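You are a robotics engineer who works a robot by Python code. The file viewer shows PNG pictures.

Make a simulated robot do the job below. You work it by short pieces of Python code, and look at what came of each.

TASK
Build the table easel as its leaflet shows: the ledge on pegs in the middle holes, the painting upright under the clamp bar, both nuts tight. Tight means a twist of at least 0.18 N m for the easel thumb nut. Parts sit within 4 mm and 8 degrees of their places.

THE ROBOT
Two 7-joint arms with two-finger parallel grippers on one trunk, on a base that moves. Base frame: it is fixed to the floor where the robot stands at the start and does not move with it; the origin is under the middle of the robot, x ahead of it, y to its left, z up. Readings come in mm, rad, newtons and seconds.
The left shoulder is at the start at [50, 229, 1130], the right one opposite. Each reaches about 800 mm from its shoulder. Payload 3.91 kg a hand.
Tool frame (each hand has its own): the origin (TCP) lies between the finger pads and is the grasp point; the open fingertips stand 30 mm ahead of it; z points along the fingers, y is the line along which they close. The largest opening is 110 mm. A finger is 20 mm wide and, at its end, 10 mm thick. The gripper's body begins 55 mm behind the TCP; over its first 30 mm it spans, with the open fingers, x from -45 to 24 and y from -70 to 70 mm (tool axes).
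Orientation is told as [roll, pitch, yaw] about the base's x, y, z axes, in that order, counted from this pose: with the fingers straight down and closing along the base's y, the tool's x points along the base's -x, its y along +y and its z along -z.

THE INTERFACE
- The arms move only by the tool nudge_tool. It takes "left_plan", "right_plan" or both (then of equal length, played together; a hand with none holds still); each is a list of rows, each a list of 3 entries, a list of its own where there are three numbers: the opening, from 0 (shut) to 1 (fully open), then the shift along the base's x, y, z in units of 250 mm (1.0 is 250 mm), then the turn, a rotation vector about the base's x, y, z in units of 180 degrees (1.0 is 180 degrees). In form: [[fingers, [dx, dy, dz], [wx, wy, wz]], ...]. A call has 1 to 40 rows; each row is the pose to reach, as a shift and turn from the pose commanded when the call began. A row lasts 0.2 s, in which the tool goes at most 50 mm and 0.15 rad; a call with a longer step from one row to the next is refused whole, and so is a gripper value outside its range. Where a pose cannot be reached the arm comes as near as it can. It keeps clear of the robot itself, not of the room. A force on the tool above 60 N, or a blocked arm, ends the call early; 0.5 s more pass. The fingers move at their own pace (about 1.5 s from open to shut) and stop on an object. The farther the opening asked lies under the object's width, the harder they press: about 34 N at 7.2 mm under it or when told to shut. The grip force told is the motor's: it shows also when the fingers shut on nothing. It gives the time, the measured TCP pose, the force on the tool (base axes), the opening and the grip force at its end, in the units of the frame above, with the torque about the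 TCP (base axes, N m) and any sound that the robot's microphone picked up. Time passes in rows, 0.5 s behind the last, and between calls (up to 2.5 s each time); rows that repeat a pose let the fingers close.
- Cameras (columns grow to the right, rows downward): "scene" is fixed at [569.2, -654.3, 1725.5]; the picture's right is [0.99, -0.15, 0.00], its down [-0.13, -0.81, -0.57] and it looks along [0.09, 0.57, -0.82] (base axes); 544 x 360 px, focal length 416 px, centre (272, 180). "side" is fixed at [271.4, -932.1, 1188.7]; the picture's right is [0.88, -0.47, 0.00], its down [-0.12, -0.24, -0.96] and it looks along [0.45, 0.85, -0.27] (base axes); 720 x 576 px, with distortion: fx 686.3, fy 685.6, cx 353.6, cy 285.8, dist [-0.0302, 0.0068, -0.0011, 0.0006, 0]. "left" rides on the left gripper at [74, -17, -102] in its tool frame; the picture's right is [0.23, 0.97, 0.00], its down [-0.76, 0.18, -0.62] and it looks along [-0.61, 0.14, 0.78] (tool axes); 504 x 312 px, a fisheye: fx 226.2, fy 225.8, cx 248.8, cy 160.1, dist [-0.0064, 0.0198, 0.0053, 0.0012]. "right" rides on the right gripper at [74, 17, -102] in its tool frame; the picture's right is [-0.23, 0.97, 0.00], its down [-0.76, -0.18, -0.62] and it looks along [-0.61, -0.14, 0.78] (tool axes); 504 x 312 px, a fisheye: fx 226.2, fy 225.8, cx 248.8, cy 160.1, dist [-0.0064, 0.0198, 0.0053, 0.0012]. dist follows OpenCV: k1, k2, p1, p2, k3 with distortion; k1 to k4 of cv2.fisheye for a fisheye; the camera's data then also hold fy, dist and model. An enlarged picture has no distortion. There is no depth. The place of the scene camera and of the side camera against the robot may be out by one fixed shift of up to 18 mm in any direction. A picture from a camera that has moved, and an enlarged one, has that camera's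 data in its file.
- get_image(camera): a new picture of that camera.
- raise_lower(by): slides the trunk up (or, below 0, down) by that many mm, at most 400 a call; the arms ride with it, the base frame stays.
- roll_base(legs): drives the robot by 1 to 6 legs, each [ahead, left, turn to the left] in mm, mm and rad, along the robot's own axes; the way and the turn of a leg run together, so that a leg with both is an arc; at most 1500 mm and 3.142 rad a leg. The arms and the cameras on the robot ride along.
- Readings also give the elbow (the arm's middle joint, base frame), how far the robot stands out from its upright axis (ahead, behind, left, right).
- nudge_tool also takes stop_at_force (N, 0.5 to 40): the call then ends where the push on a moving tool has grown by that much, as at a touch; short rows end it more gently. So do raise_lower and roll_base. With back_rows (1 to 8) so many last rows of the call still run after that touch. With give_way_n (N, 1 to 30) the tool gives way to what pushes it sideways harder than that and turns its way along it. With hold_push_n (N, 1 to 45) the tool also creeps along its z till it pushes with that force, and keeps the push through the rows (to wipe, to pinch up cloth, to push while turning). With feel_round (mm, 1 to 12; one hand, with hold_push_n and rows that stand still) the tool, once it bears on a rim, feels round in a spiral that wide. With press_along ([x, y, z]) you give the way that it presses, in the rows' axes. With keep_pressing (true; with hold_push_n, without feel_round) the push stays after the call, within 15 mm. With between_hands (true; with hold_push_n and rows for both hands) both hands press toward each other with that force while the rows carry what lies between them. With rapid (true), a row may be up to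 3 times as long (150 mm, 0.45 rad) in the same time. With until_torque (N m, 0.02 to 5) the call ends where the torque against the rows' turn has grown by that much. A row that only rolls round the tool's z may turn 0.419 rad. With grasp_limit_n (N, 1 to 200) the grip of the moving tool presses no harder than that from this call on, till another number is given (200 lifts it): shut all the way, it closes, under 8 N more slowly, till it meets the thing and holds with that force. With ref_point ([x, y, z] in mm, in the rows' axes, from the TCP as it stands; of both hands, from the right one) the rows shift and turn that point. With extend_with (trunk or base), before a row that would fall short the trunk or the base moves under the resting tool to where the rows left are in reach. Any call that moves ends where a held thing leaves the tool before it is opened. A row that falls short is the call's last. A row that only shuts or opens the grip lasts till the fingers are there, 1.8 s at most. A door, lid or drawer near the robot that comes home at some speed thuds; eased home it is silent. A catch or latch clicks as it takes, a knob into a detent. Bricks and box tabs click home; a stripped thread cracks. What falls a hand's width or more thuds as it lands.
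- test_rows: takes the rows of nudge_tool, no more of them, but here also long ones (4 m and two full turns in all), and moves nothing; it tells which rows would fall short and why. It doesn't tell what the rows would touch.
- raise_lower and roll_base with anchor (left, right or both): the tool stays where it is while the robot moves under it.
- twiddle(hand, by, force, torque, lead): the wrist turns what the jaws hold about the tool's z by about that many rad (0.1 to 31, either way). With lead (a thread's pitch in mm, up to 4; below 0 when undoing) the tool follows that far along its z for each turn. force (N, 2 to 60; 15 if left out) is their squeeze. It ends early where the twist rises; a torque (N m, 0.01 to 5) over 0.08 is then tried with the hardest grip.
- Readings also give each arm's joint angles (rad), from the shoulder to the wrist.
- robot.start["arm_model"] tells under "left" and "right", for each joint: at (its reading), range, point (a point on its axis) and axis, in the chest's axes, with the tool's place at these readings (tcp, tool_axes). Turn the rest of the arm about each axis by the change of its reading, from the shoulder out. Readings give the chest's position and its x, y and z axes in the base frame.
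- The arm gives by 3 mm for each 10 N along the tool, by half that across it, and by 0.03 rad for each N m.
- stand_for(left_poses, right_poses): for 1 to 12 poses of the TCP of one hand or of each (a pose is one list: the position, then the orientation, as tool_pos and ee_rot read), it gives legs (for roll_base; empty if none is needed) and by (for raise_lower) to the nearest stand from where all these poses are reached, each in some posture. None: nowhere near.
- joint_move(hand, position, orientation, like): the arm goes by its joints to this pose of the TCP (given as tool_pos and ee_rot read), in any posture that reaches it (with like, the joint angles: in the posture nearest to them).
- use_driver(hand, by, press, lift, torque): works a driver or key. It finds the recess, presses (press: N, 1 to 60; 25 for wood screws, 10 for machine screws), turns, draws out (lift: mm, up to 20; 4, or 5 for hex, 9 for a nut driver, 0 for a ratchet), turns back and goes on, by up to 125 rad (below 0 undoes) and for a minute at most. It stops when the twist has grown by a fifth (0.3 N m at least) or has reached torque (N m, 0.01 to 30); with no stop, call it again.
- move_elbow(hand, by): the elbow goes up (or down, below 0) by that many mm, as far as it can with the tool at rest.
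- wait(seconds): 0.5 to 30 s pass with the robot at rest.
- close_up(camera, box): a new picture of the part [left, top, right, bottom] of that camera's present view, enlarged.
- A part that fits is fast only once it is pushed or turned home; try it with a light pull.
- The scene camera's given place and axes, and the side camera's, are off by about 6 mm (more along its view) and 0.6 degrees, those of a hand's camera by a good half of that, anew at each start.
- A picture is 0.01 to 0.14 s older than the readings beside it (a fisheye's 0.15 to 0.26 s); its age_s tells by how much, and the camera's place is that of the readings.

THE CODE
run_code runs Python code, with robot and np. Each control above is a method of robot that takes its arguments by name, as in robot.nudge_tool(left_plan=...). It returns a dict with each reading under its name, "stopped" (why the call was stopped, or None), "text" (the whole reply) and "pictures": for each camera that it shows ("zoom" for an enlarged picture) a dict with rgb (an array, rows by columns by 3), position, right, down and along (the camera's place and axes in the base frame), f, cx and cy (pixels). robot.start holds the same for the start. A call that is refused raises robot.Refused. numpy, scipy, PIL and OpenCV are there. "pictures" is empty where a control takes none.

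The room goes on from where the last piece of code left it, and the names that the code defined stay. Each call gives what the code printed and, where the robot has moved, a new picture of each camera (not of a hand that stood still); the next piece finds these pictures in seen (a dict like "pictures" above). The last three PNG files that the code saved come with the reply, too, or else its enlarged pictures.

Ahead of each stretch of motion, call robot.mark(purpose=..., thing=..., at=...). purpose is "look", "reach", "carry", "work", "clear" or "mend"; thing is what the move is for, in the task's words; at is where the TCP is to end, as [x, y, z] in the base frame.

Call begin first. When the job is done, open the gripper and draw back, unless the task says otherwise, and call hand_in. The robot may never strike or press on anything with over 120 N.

Request:
begin()

```text
The code runs in /workdir/runs/start0.
clock: 0.0
left_tool_pos: [506.0, 167.3, 1068.8]
left_ee_rot: [0.0, -0.001, 0.001]
left_force: [0.5, 0.1, -0.6]
left_ft_torque: [-0.02, 0.0, -0.01]
left_finger_gap: 110.0
left_grip_force: 0.0
left_joint angles: [1.852, 0.599, -1.578, 1.485, -1.351, 1.74, -2.236]
left_elbow: [307.3, 386.0, 1202.2]
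right_tool_pos: [365.4, -202.5, 1122.2]
right_ee_rot: [0.0, 0.0, 0.0]
right_force: [-0.5, -0.1, 0.6]
right_ft_torque: [0.02, -0.01, 0.0]
right_finger_gap: 110.0
right_grip_force: 0.0
right_joint angles: [1.758, 0.855, -1.157, 1.995, -1.203, 2.011, -1.892]
right_elbow: [262.6, -449.9, 1177.0]
trunk travel left (down, up): [-350.0, 153.0]
robot x, y, heading: [-0.3, -2.3, 0.001]
stands out: [552.0, 295.0, 449.0, 519.0]
chest position: [0.3, -0.1, 1129.7]
chest axes: [[1.0, 0.0, 0.0], [0.0, 1.0, 0.0], [0.0, 0.0, 1.0]]
at 0 s; pictures: scene, right, left, side
```

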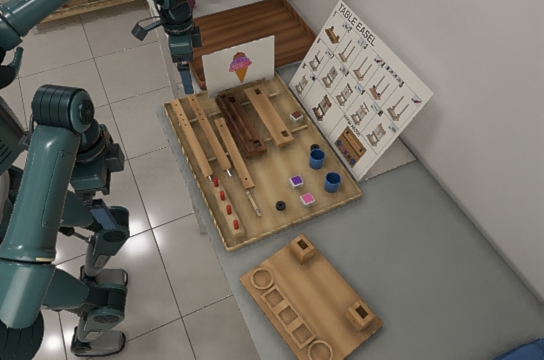

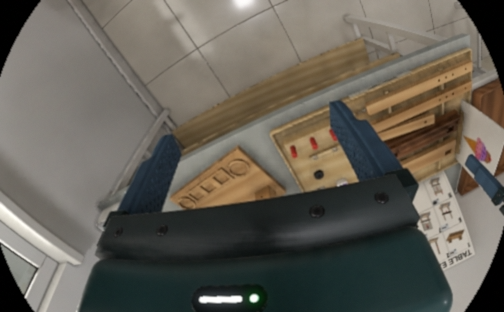

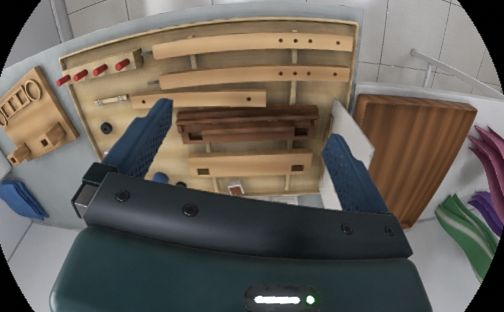

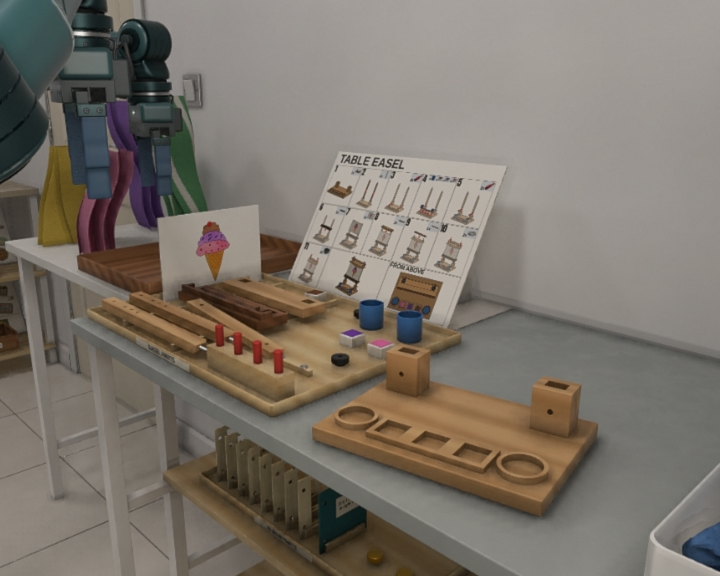

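```python
print(robot.start.keys())
for k,v in robot.start['pictures'].items():
    print(k,{a:(b if a!='rgb' else b.shape) for a,b in v.items()})
print(robot.start['arm_model'])
r=robot.close_up(camera='side',box=[285,140,515,335])
from PIL import Image
print({a:(b if a!='rgb' else b.shape) for a,b in r['pictures']['zoom'].items()})
r=robot.close_up(camera='scene',box=[280,0,440,185])
```

```text
dict_keys(['stopped', 'text', 'clock', 'left_tool_pos', 'left_ee_rot', 'left_force', 'left_ft_torque', 'left_finger_gap', 'left_grip_force', 'left_joint angles', 'left_elbow', 'right_tool_pos', 'right_ee_rot', 'right_force', 'right_ft_torque', 'right_finger_gap', 'right_grip_force', 'right_joint angles', 'right_elbow', 'trunk travel left (down, up)', 'robot x, y, heading', 'stands out', 'chest position', 'chest axes', 'pictures', 'arm_model'])
scene {'position': array([ 569.2, -654.3, 1725.5]), 'right': array([ 0.9882, -0.1529,  0.    ]), 'down': array([-0.1253, -0.8097, -0.5733]), 'along': array([ 0.0876,  0.5666, -0.8193]), 'f': 415.6, 'cx': 272.0, 'cy': 180.0, 'age_s': 0.138, 'rgb': (360, 544, 3)}
right {'position': array([ 290.5, -184.1, 1222.7]), 'right': array([2.277e-01, 9.738e-01, 3.000e-04]), 'down': array([ 0.7611, -0.1782,  0.6237]), 'along': array([ 0.6074, -0.1418, -0.7816]), 'f': 226.2, 'cx': 248.8, 'cy': 160.1, 'fy': 225.8, 'dist': array([-0.0064,  0.0198,  0.0053,  0.0012]), 'model': 'fisheye', 'age_s': 0.209, 'rgb': (312, 504, 3)}
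left {'position': array([ 430.6,  151. , 1171.7]), 'right': array([-0.2281,  0.9736,  0.0015]), 'down': array([0.76  , 0.1772, 0.6252]), 'along': array([ 0.6085,  0.1437, -0.7804]), 'f': 226.2, 'cx': 248.8, 'cy': 160.1, 'fy': 225.8, 'dist': array([-0.0064,  0.0198,  0.0053,  0.0012]), 'model': 'fisheye', 'age_s': 0.196, 'rgb': (312, 504, 3)}
side {'position': array([ 271.4, -932.1, 1188.7]), 'right': array([ 0.8845, -0.4666,  0.    ]), 'down': array([-0.1243, -0.2356, -0.9639]), 'along': array([ 0.4497,  0.8525, -0.2664]), 'f': 686.3, 'cx': 353.6, 'cy': 285.8, 'fy': 685.6, 'dist': array([-0.0302,  0.0068, -0.0011,  0.0006,  0.    ]), 'model': 'radial', 'age_s': 0.116, 'rgb': (576, 720, 3)}
{'left': {'at': [1.85179, 0.59778, -1.57778, 1.48475, -1.35106, 1.73957, -2.23629], 'range': [[-1.15192, 2.96706], [-0.40143, 2.56563], [-2.56563, 2.56563], [0.03491, 2.51327], [-2.86234, 2.86234], [-2.00713, 2.00713], [-3.00197, 3.00197]], 'point': [[50.0, 164.6, 0.0], [50.0, 229.0, 0.0], [123.9, 281.3, 21.3], [307.0, 386.9, 74.0], [380.4, 325.2, 94.5], [504.6, 167.0, 128.9], [504.7, 167.0, 73.9]], 'axis': [[0.0, -1.0, 0.0], [-0.2773, 0.0, 0.9608], [-0.7942, -0.5628, -0.2292], [0.2735, 0.0058, -0.9619], [-0.609, 0.7751, -0.1684], [0.7863, 0.6179, 0.0007], [-0.0009, -0.0001, 1.0]], 'slides': [False, False, False, False, False, False, False], 'tcp': [504.8, 167.1, -61.1], 'tool_axes': [[-1.0, -0.0006, -0.0009], [-0.0006, 1.0, 0.0001], [0.0009, 0.0001, -1.0]]}, 'right': {'at': [1.75685, 0.85451, -1.15785, 1.99561, -1.20253, 2.00992, -1.89141], 'range': [[-1.15192, 2.96706], [-0.40143, 2.56563], [-2.56563, 2.56563], [0.03491, 2.51327], [-2.86234, 2.86234], [-2.00713, 2.00713], [-3.00197, 3.00197]], 'point': [[50.0, -164.6, 0.0], [50.0, -229.0, 0.0], [110.0, -299.1, 11.3], [262.1, -450.8,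 48.1], [306.2, -377.1, 95.5], [364.4, -201.9, 182.3], [364.4, -201.9, 127.3]], 'axis': [[0.0, -1.0, 0.0], [0.185, 0.0, -0.9827], [0.6453, -0.7542, 0.1215], [-0.4669, -0.2636, 0.8441], [0.2849, 0.8588, 0.4257], [-0.9491, 0.315, -0.0002], [0.0003, 0.0005, -1.0]], 'slides': [False, False, False, False, False, False, False], 'tcp': [364.4, -201.8, -7.7], 'tool_axes': [[-1.0, -0.0001, -0.0003], [-0.0001, 1.0, 0.0005], [0.0003, 0.0005, -1.0]]}}
{'position': array([ 271.4, -932.1, 1188.7]), 'right': array([ 0.8845, -0.4666,  0.    ]), 'down': array([-0.1243, -0.2356, -0.9639]), 'along': array([ 0.4497,  0.8525, -0.2664]), 'f': 2029.7, 'cx': 222.3, 'cy': 432.4, 'age_s': 0.116, 'rgb': (579, 720, 3)}
at 0 s; pictures: 002_zoom.png, 003_zoom.png
```

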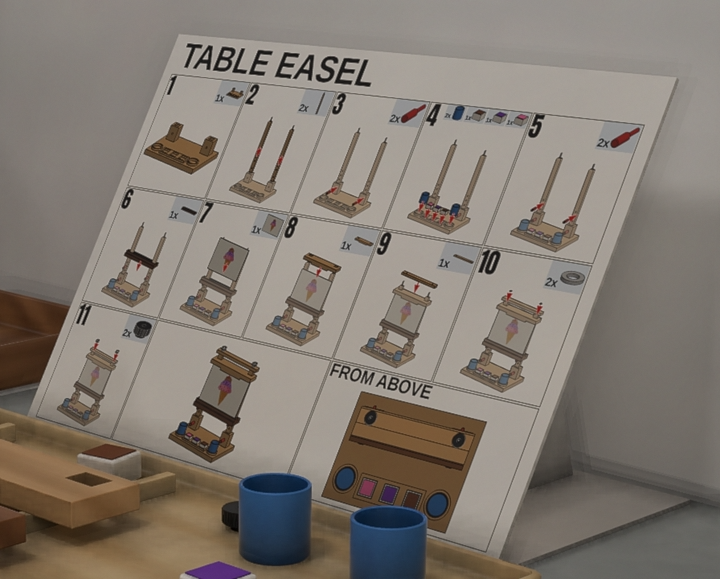

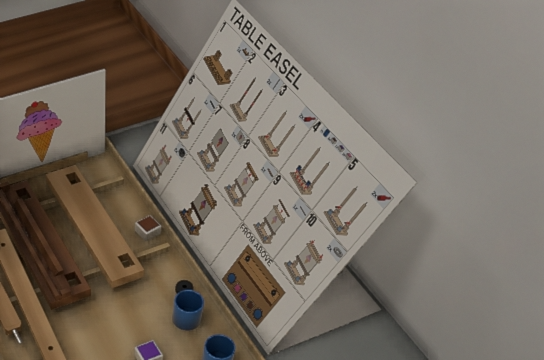

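```python
for b in [[320,160,440,256],[400,165,520,261],[305,195,425,291]]:
    r=robot.close_up(camera='side',box=b)
```

```text
at 0 s; pictures: 004_zoom.png, 005_zoom.png, 006_zoom.png
```

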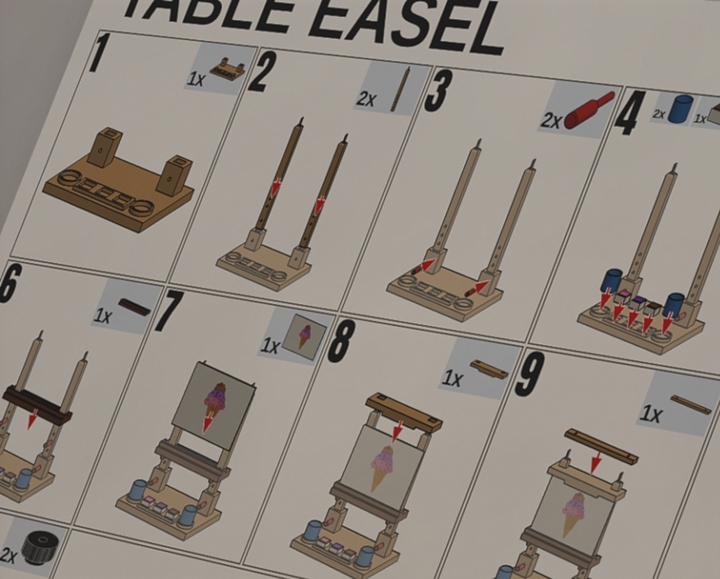

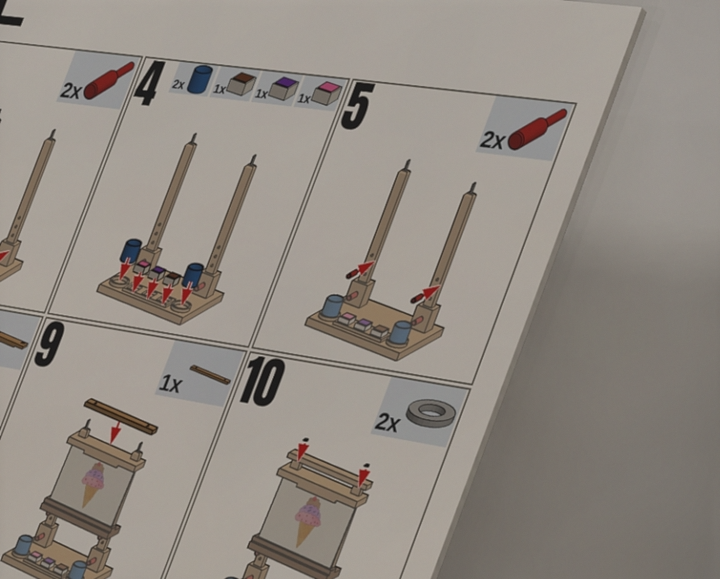

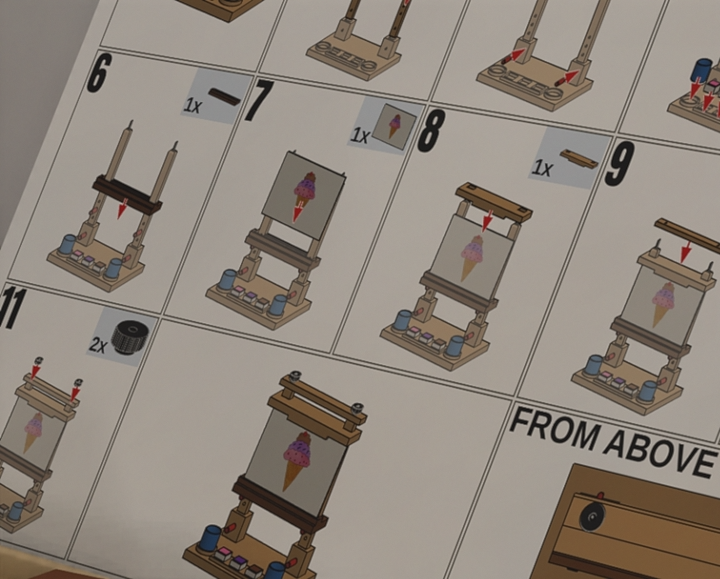

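```python
for b in [[370,200,490,296],[290,235,410,331],[360,240,480,336]]:
    r=robot.close_up(camera='side',box=b)
```

```text
at 0 s; pictures: 007_zoom.png, 008_zoom.png, 009_zoom.png
```

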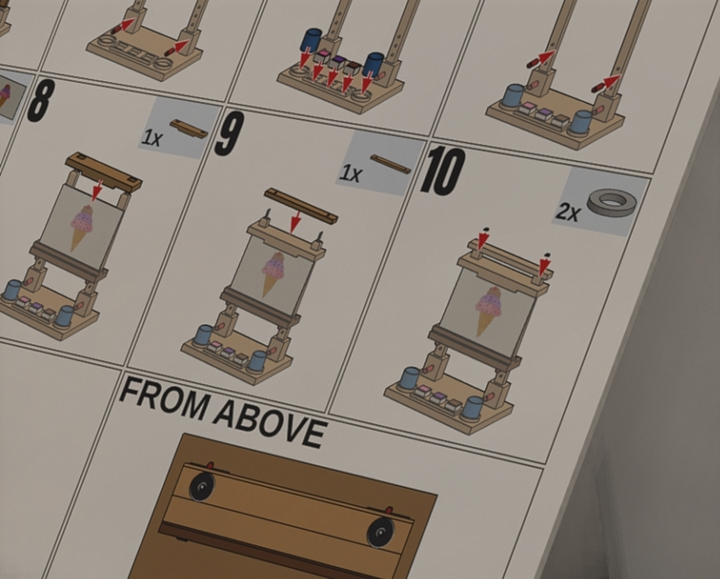

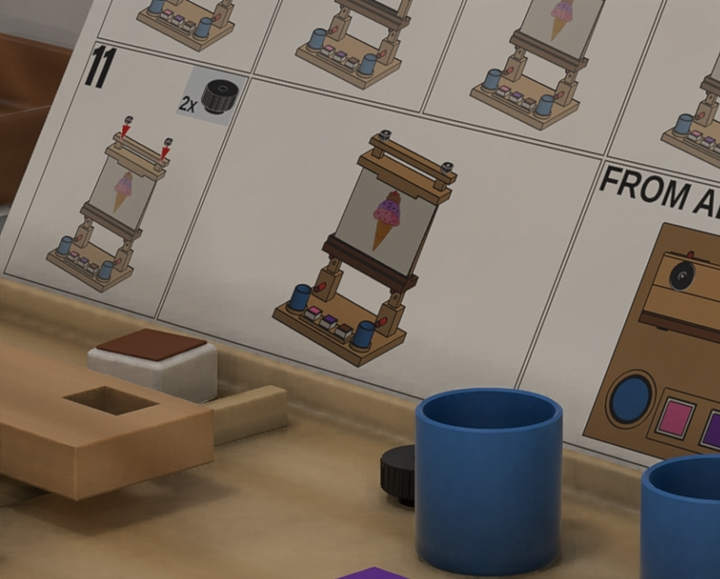

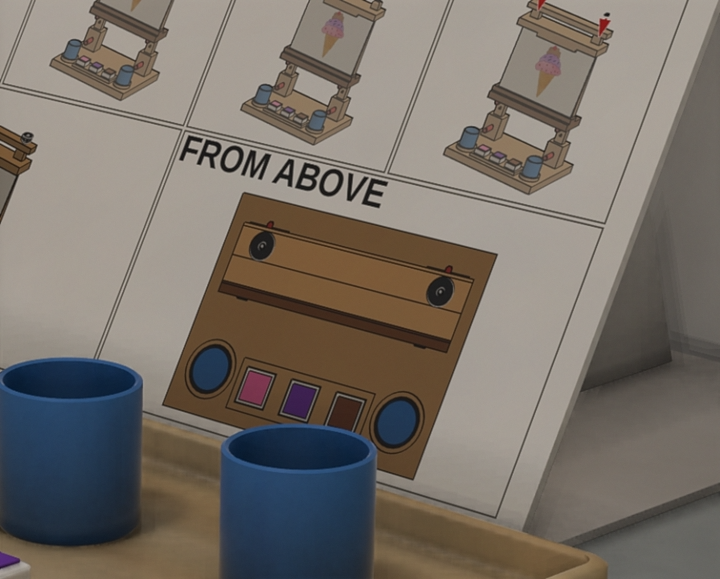

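```python
for b in [[80,200,300,376],[180,280,400,456],[300,320,620,576]]:
    r=robot.close_up(camera='side',box=b)
```

```text
at 0 s; pictures: 010_zoom.png, 011_zoom.png, 012_zoom.png
```

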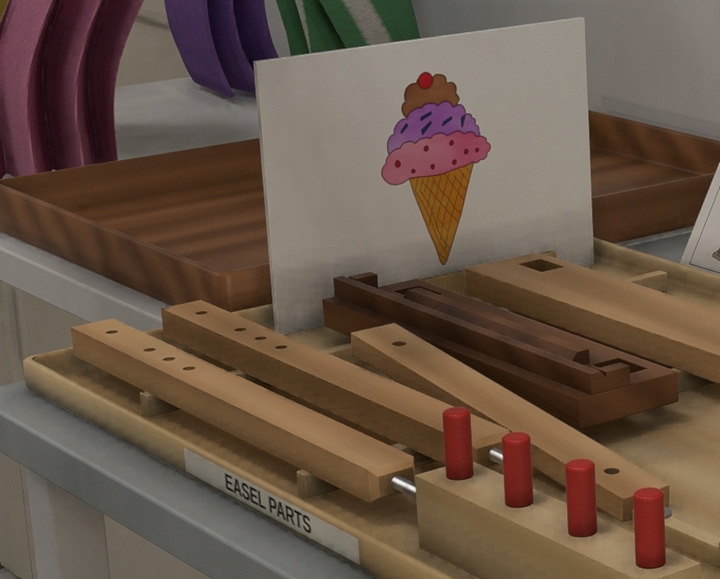

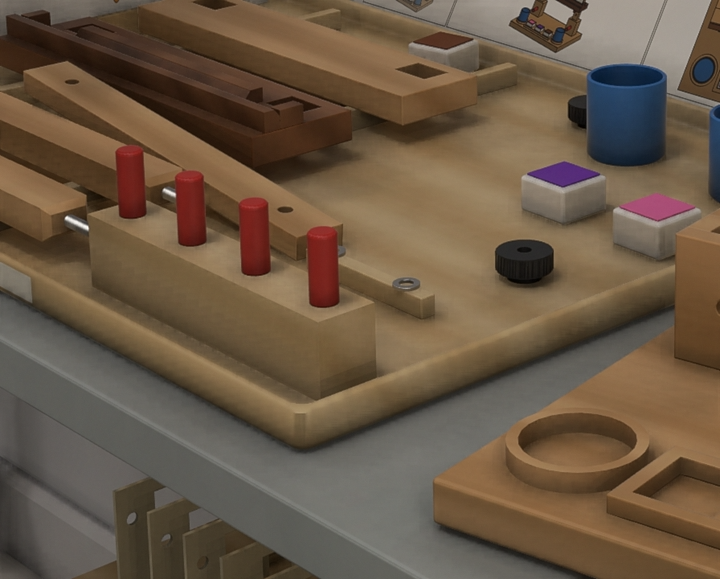

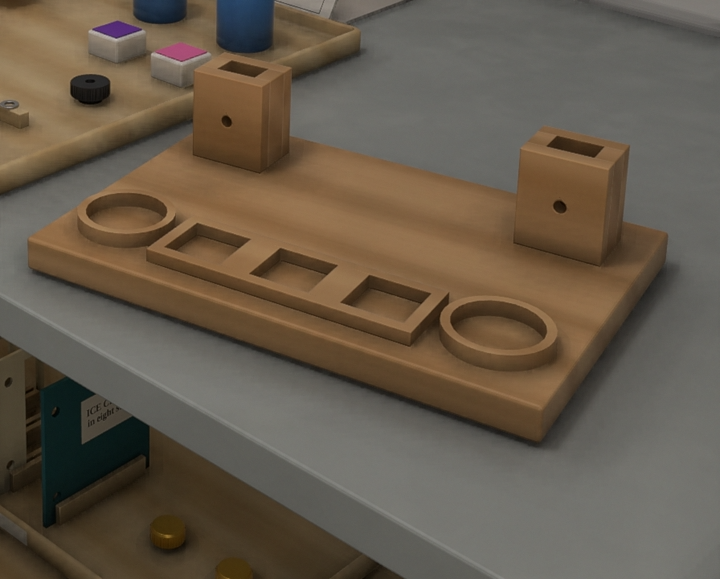

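```python
for b in [[155,70,320,180],[190,140,370,260],[220,225,400,360]]:
    r=robot.close_up(camera='scene',box=b)
```

```text
at 0 s; pictures: 013_zoom.png, 014_zoom.png, 015_zoom.png
```

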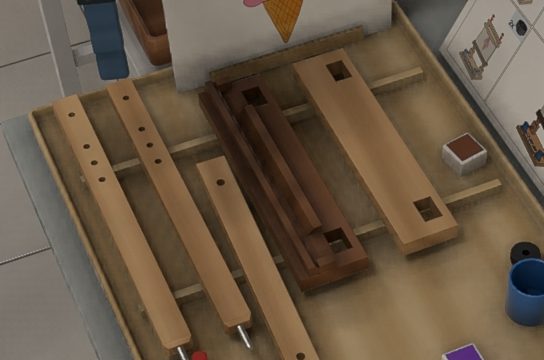

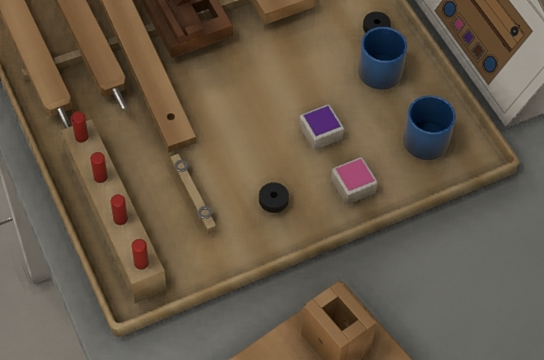

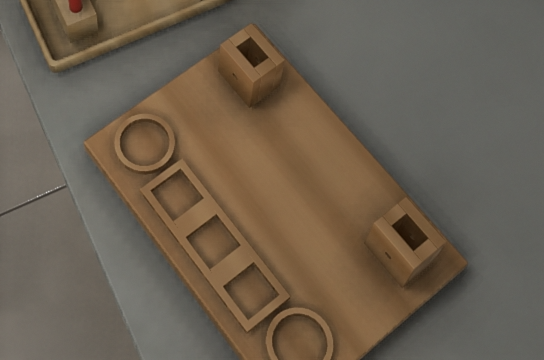

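```python
for b in [[40,20,220,150],[130,10,370,130],[160,90,340,210]]:
    r=robot.close_up(camera='left',box=b)
```

```text
at 0 s; pictures: 016_zoom.png, 017_zoom.png, 018_zoom.png
```

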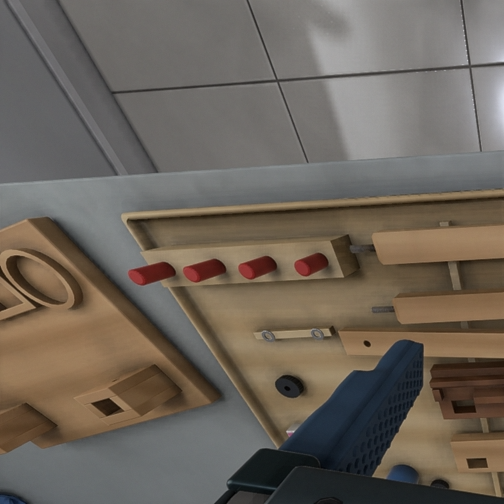

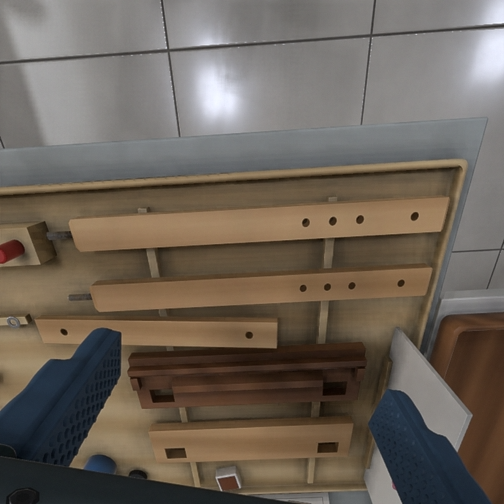

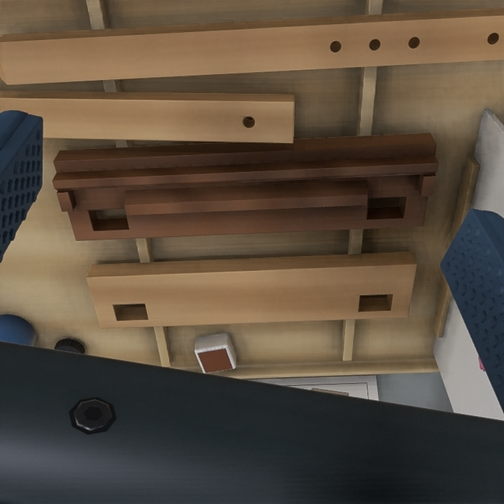

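```python
import cv2, os
from PIL import Image, ImageDraw
from scipy.spatial.transform import Rotation as Rot
np.set_printoptions(precision=2,suppress=True,linewidth=150)
P={}
def zoom(name,cam,box):
    r=robot.close_up(camera=cam,box=box)
    P[name]=r['pictures']['zoom']; return P[name]
def ray(p,u,v):
    x=(u-p['cx'])/p['f']; y=(v-p['cy'])/p.get('fy',p['f'])
    m=p.get('model')
    if m=='fisheye':
        q=cv2.fisheye.undistortPoints(np.array([[[x,y]]],float),np.eye(3),np.array(p['dist'],float)); x,y=q[0,0]
    elif m=='radial':
        q=cv2.undistortPoints(np.array([[[x,y]]],float),np.eye(3),np.array(p['dist'],float)); x,y=q[0,0]
    d=np.array(p['along'])+x*np.array(p['right'])+y*np.array(p['down'])
    return np.array(p['position'],float),d/np.linalg.norm(d)
def proj(p,X):
    X=np.atleast_2d(np.array(X,float))-p['position']
    c=np.stack([X@p['right'],X@p['down'],X@p['along']],1)
    m=p.get('model')
    K=np.array([[p['f'],0,p['cx']],[0,p.get('fy',p['f']),p['cy']],[0,0,1.]])
    if m=='fisheye':
        uv=cv2.fisheye.projectPoints(c.reshape(-1,1,3),np.zeros(3),np.zeros(3),K,np.array(p['dist'],float))[0].reshape(-1,2)
    elif m=='radial':
        uv=cv2.projectPoints(c.reshape(-1,1,3),np.zeros(3),np.zeros(3),K,np.array(p['dist'],float))[0].reshape(-1,2)
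    else:
        uv=np.stack([p['cx']+p['f']*c[:,0]/c[:,2],p['cy']+p.get('fy',p['f'])*c[:,1]/c[:,2]],1)
    return uv
def onz(p,u,v,z):
    o,d=ray(p,u,v); return o+d*(z-o[2])/d[2]
def tri(*obs):
    A=np.zeros((3,3));b=np.zeros(3);R=[]
    for p,u,v in obs:
        o,d=ray(p,u,v);M=np.eye(3)-np.outer(d,d);A+=M;b+=M@o;R.append((o,M))
    X=np.linalg.solve(A,b)
    return X,[round(float(np.linalg.norm(M@(X-o))),1) for o,M in R]
def show(p,fn,s=2,grid=50,pts=None,lines=None,crop=None):
    im=Image.fromarray(np.array(p['rgb']).astype(np.uint8))
    x0=y0=0
    if crop: im=im.crop(crop); x0,y0=crop[:2]
    im=im.resize((int(im.width*s),int(im.height*s)),Image.BICUBIC); d=ImageDraw.Draw(im)
    T=lambda u,v:((u-x0+.5)*s-.5,(v-y0+.5)*s-.5)
    if grid:
        for u in range((x0//grid+1)*grid,x0+int(im.width/s),grid):
            d.text((T(u,0)[0]+2,0),str(u),fill=(255,255,0))
            for v in range((y0//grid+1)*grid,y0+int(im.height/s),grid):
                a,b=T(u,v); d.line([a-3,b,a+3,b],fill=(0,255,255)); d.line([a,b-3,a,b+3],fill=(0,255,255))
        for v in range((y0//grid+1)*grid,y0+int(im.height/s),grid): d.text((0,T(0,v)[1]-5),str(v),fill=(255,255,0))
    if pts is not None:
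        for u,v in proj(p,pts):
            a,b=T(u,v); d.ellipse([a-2,b-2,a+2,b+2],outline=(0,255,0))
    if lines is not None:
        for L in lines:
            L=np.array(L,float)
            Q=np.concatenate([np.linspace(L[i],L[i+1],6) for i in range(len(L)-1)])
            d.line([T(u,v) for u,v in proj(p,Q)],fill=(0,255,0))
    im.save(fn)
zoom('sb','side',[300,320,620,576]); zoom('cb','scene',[220,225,400,360]); zoom('lb','left',[0,50,100,190])
for n in ['sb','cb','lb']:
    print({a:(b if a!='rgb' else b.shape) for a,b in P[n].items()})
    show(P[n],n+'.png',2)
```

```text
{'position': array([ 271.4, -932.1, 1188.7]), 'right': array([ 0.88, -0.47,  0.  ]), 'down': array([-0.12, -0.24, -0.96]), 'along': array([ 0.45,  0.85, -0.27]), 'f': 1530.2, 'cx': 120.4, 'cy': -76.4, 'age_s': 0.116, 'rgb': (579, 720, 3)}
{'position': array([ 569.2, -654.3, 1725.5]), 'right': array([ 0.99, -0.15,  0.  ]), 'down': array([-0.13, -0.81, -0.57]), 'along': array([ 0.09,  0.57, -0.82]), 'f': 1108.2, 'cx': 170.7, 'cy': -120.0, 'age_s': 0.138, 'rgb': (360, 544, 3)}
{'position': array([ 430.6,  151. , 1171.7]), 'right': array([-0.23,  0.97,  0.  ]), 'down': array([0.76, 0.18, 0.63]), 'along': array([ 0.61,  0.14, -0.78]), 'f': 213.0, 'cx': 456.6, 'cy': 456.6, 'age_s': 0.196, 'rgb': (504, 504, 3)}
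at 0 s; pictures: sb.png, cb.png, lb.png
```

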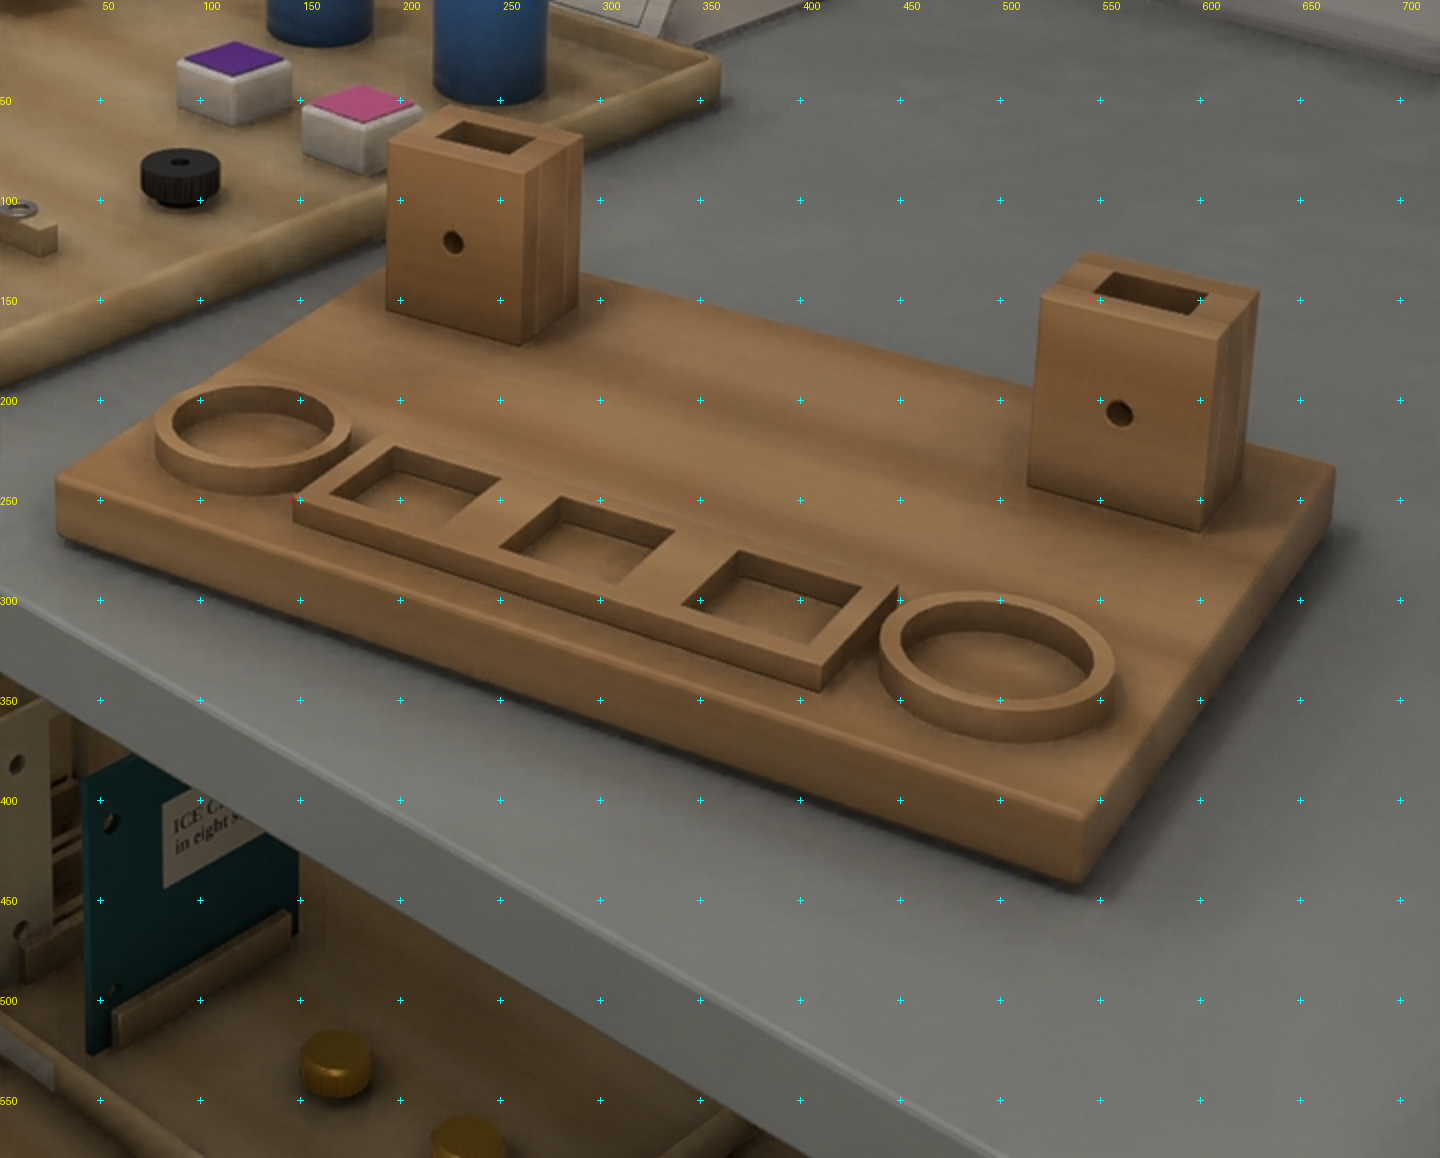

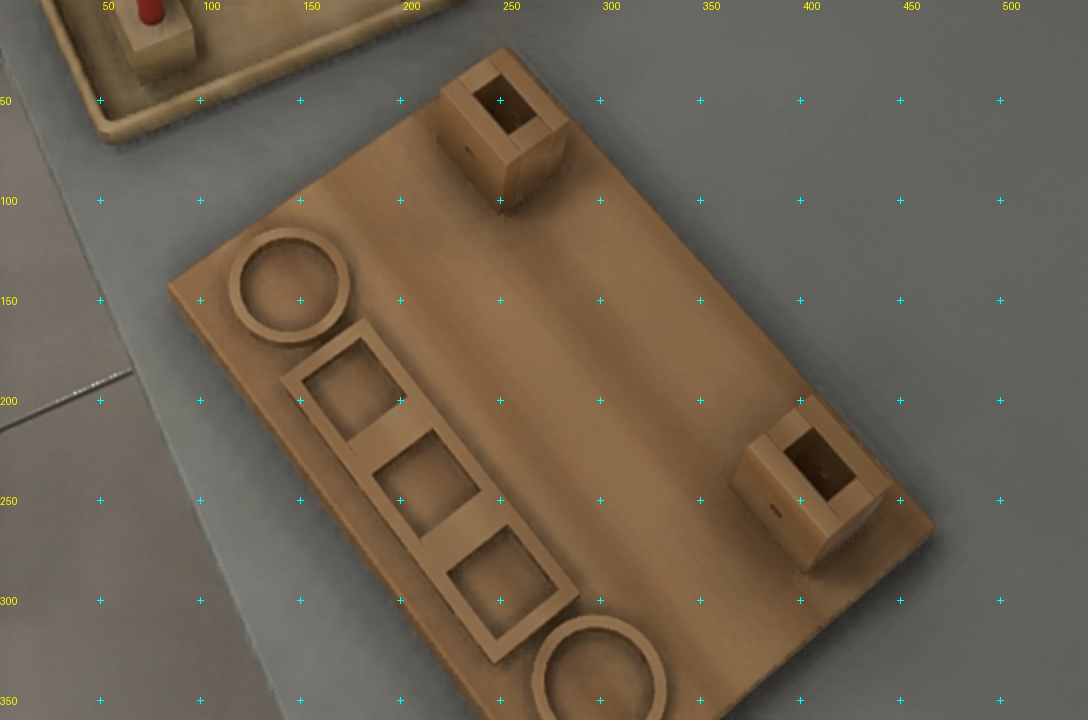

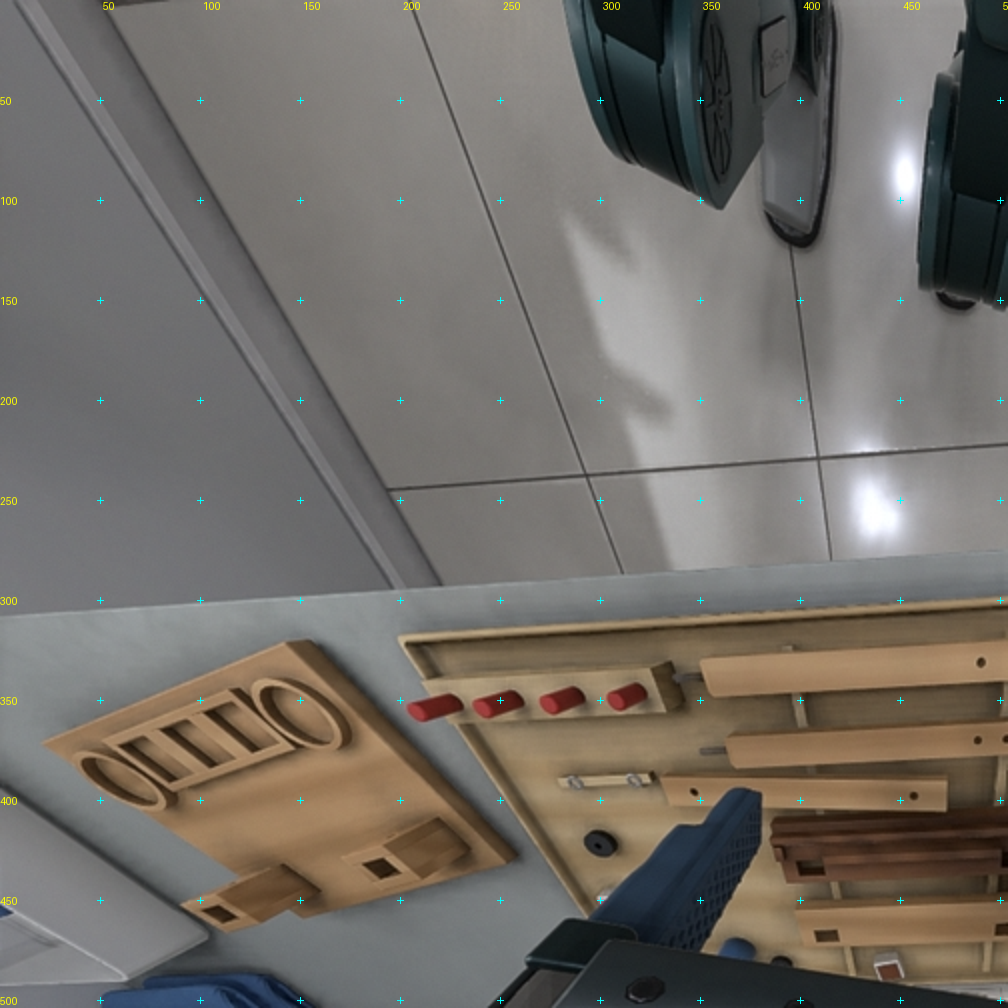

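```python
zoom('rb','right',[165,135,295,215]); zoom('rt','right',[265,100,355,195]); zoom('rt2','right',[355,40,480,190])
for n in ['rb','rt','rt2']:
    print({a:(b if a!='rgb' else b.shape) for a,b in P[n].items()})
    show(P[n],n+'.png',2)
```

```text
{'position': array([ 290.5, -184.1, 1222.7]), 'right': array([0.23, 0.97, 0.  ]), 'down': array([ 0.76, -0.18,  0.62]), 'along': array([ 0.61, -0.14, -0.78]), 'f': 827.9, 'cx': 328.6, 'cy': 192.4, 'age_s': 0.209, 'rgb': (504, 504, 3)}
{'position': array([ 290.5, -184.1, 1222.7]), 'right': array([0.23, 0.97, 0.  ]), 'down': array([ 0.76, -0.18,  0.62]), 'along': array([ 0.61, -0.14, -0.78]), 'f': 1086.0, 'cx': -70.2, 'cy': 320.7, 'age_s': 0.209, 'rgb': (504, 504, 3)}
{'position': array([ 290.5, -184.1, 1222.7]), 'right': array([0.23, 0.97, 0.  ]), 'down': array([ 0.76, -0.18,  0.62]), 'along': array([ 0.61, -0.14, -0.78]), 'f': 390.9, 'cx': -199.9, 'cy': 395.0, 'age_s': 0.209, 'rgb': (504, 504, 3)}
at 0 s; pictures: rb.png, rt.png, rt2.png
```

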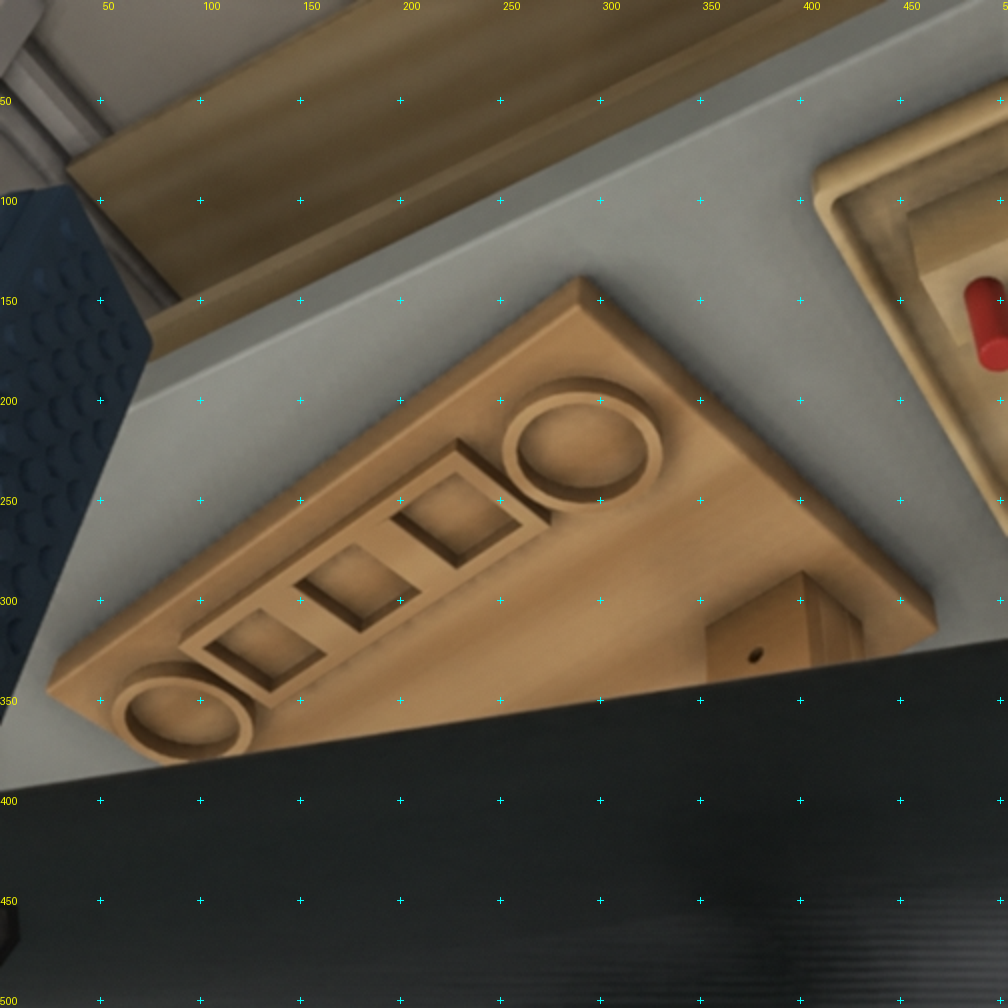

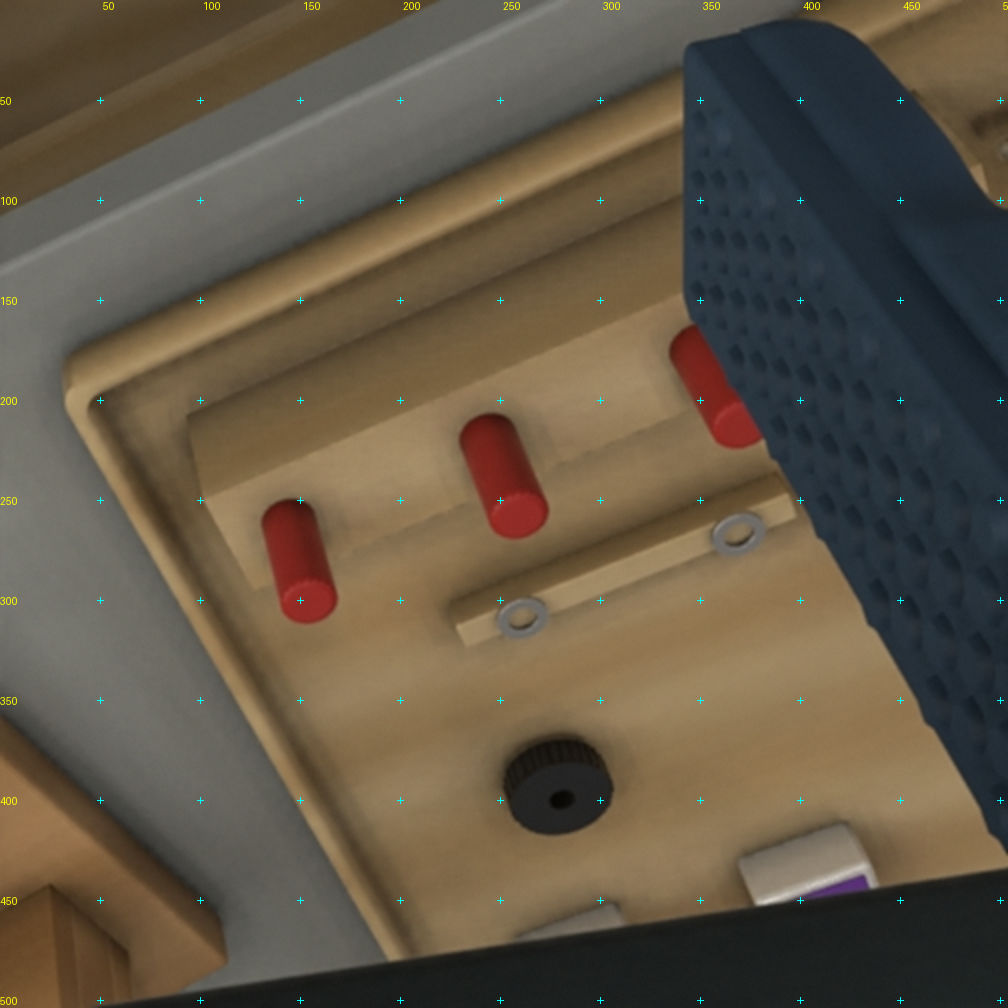

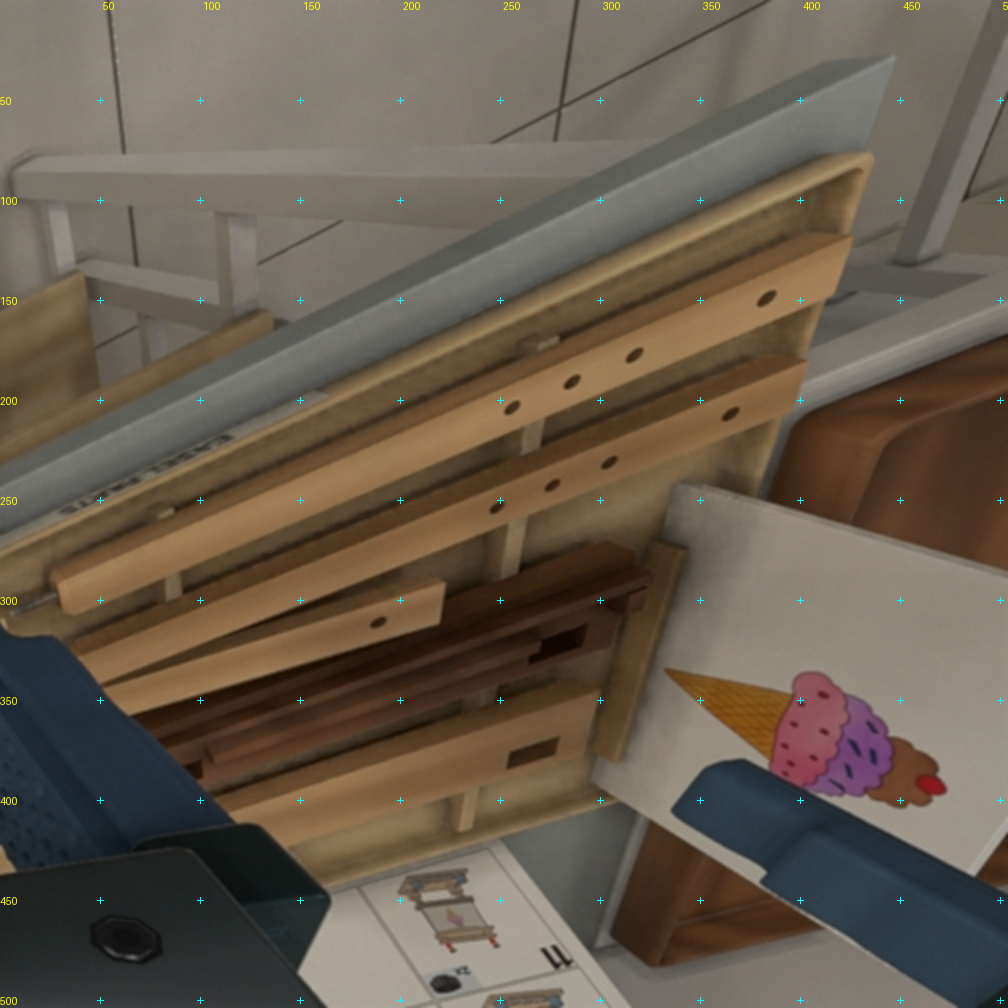

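```python
zoom('lt','left',[130,10,370,130]); zoom('st','side',[80,240,280,400]); zoom('ct','scene',[155,70,320,180])
for n in ['lt','st','ct']:
    show(P[n],n+'.png',2)
```

```text
at 0 s; pictures: lt.png, st.png, ct.png
```

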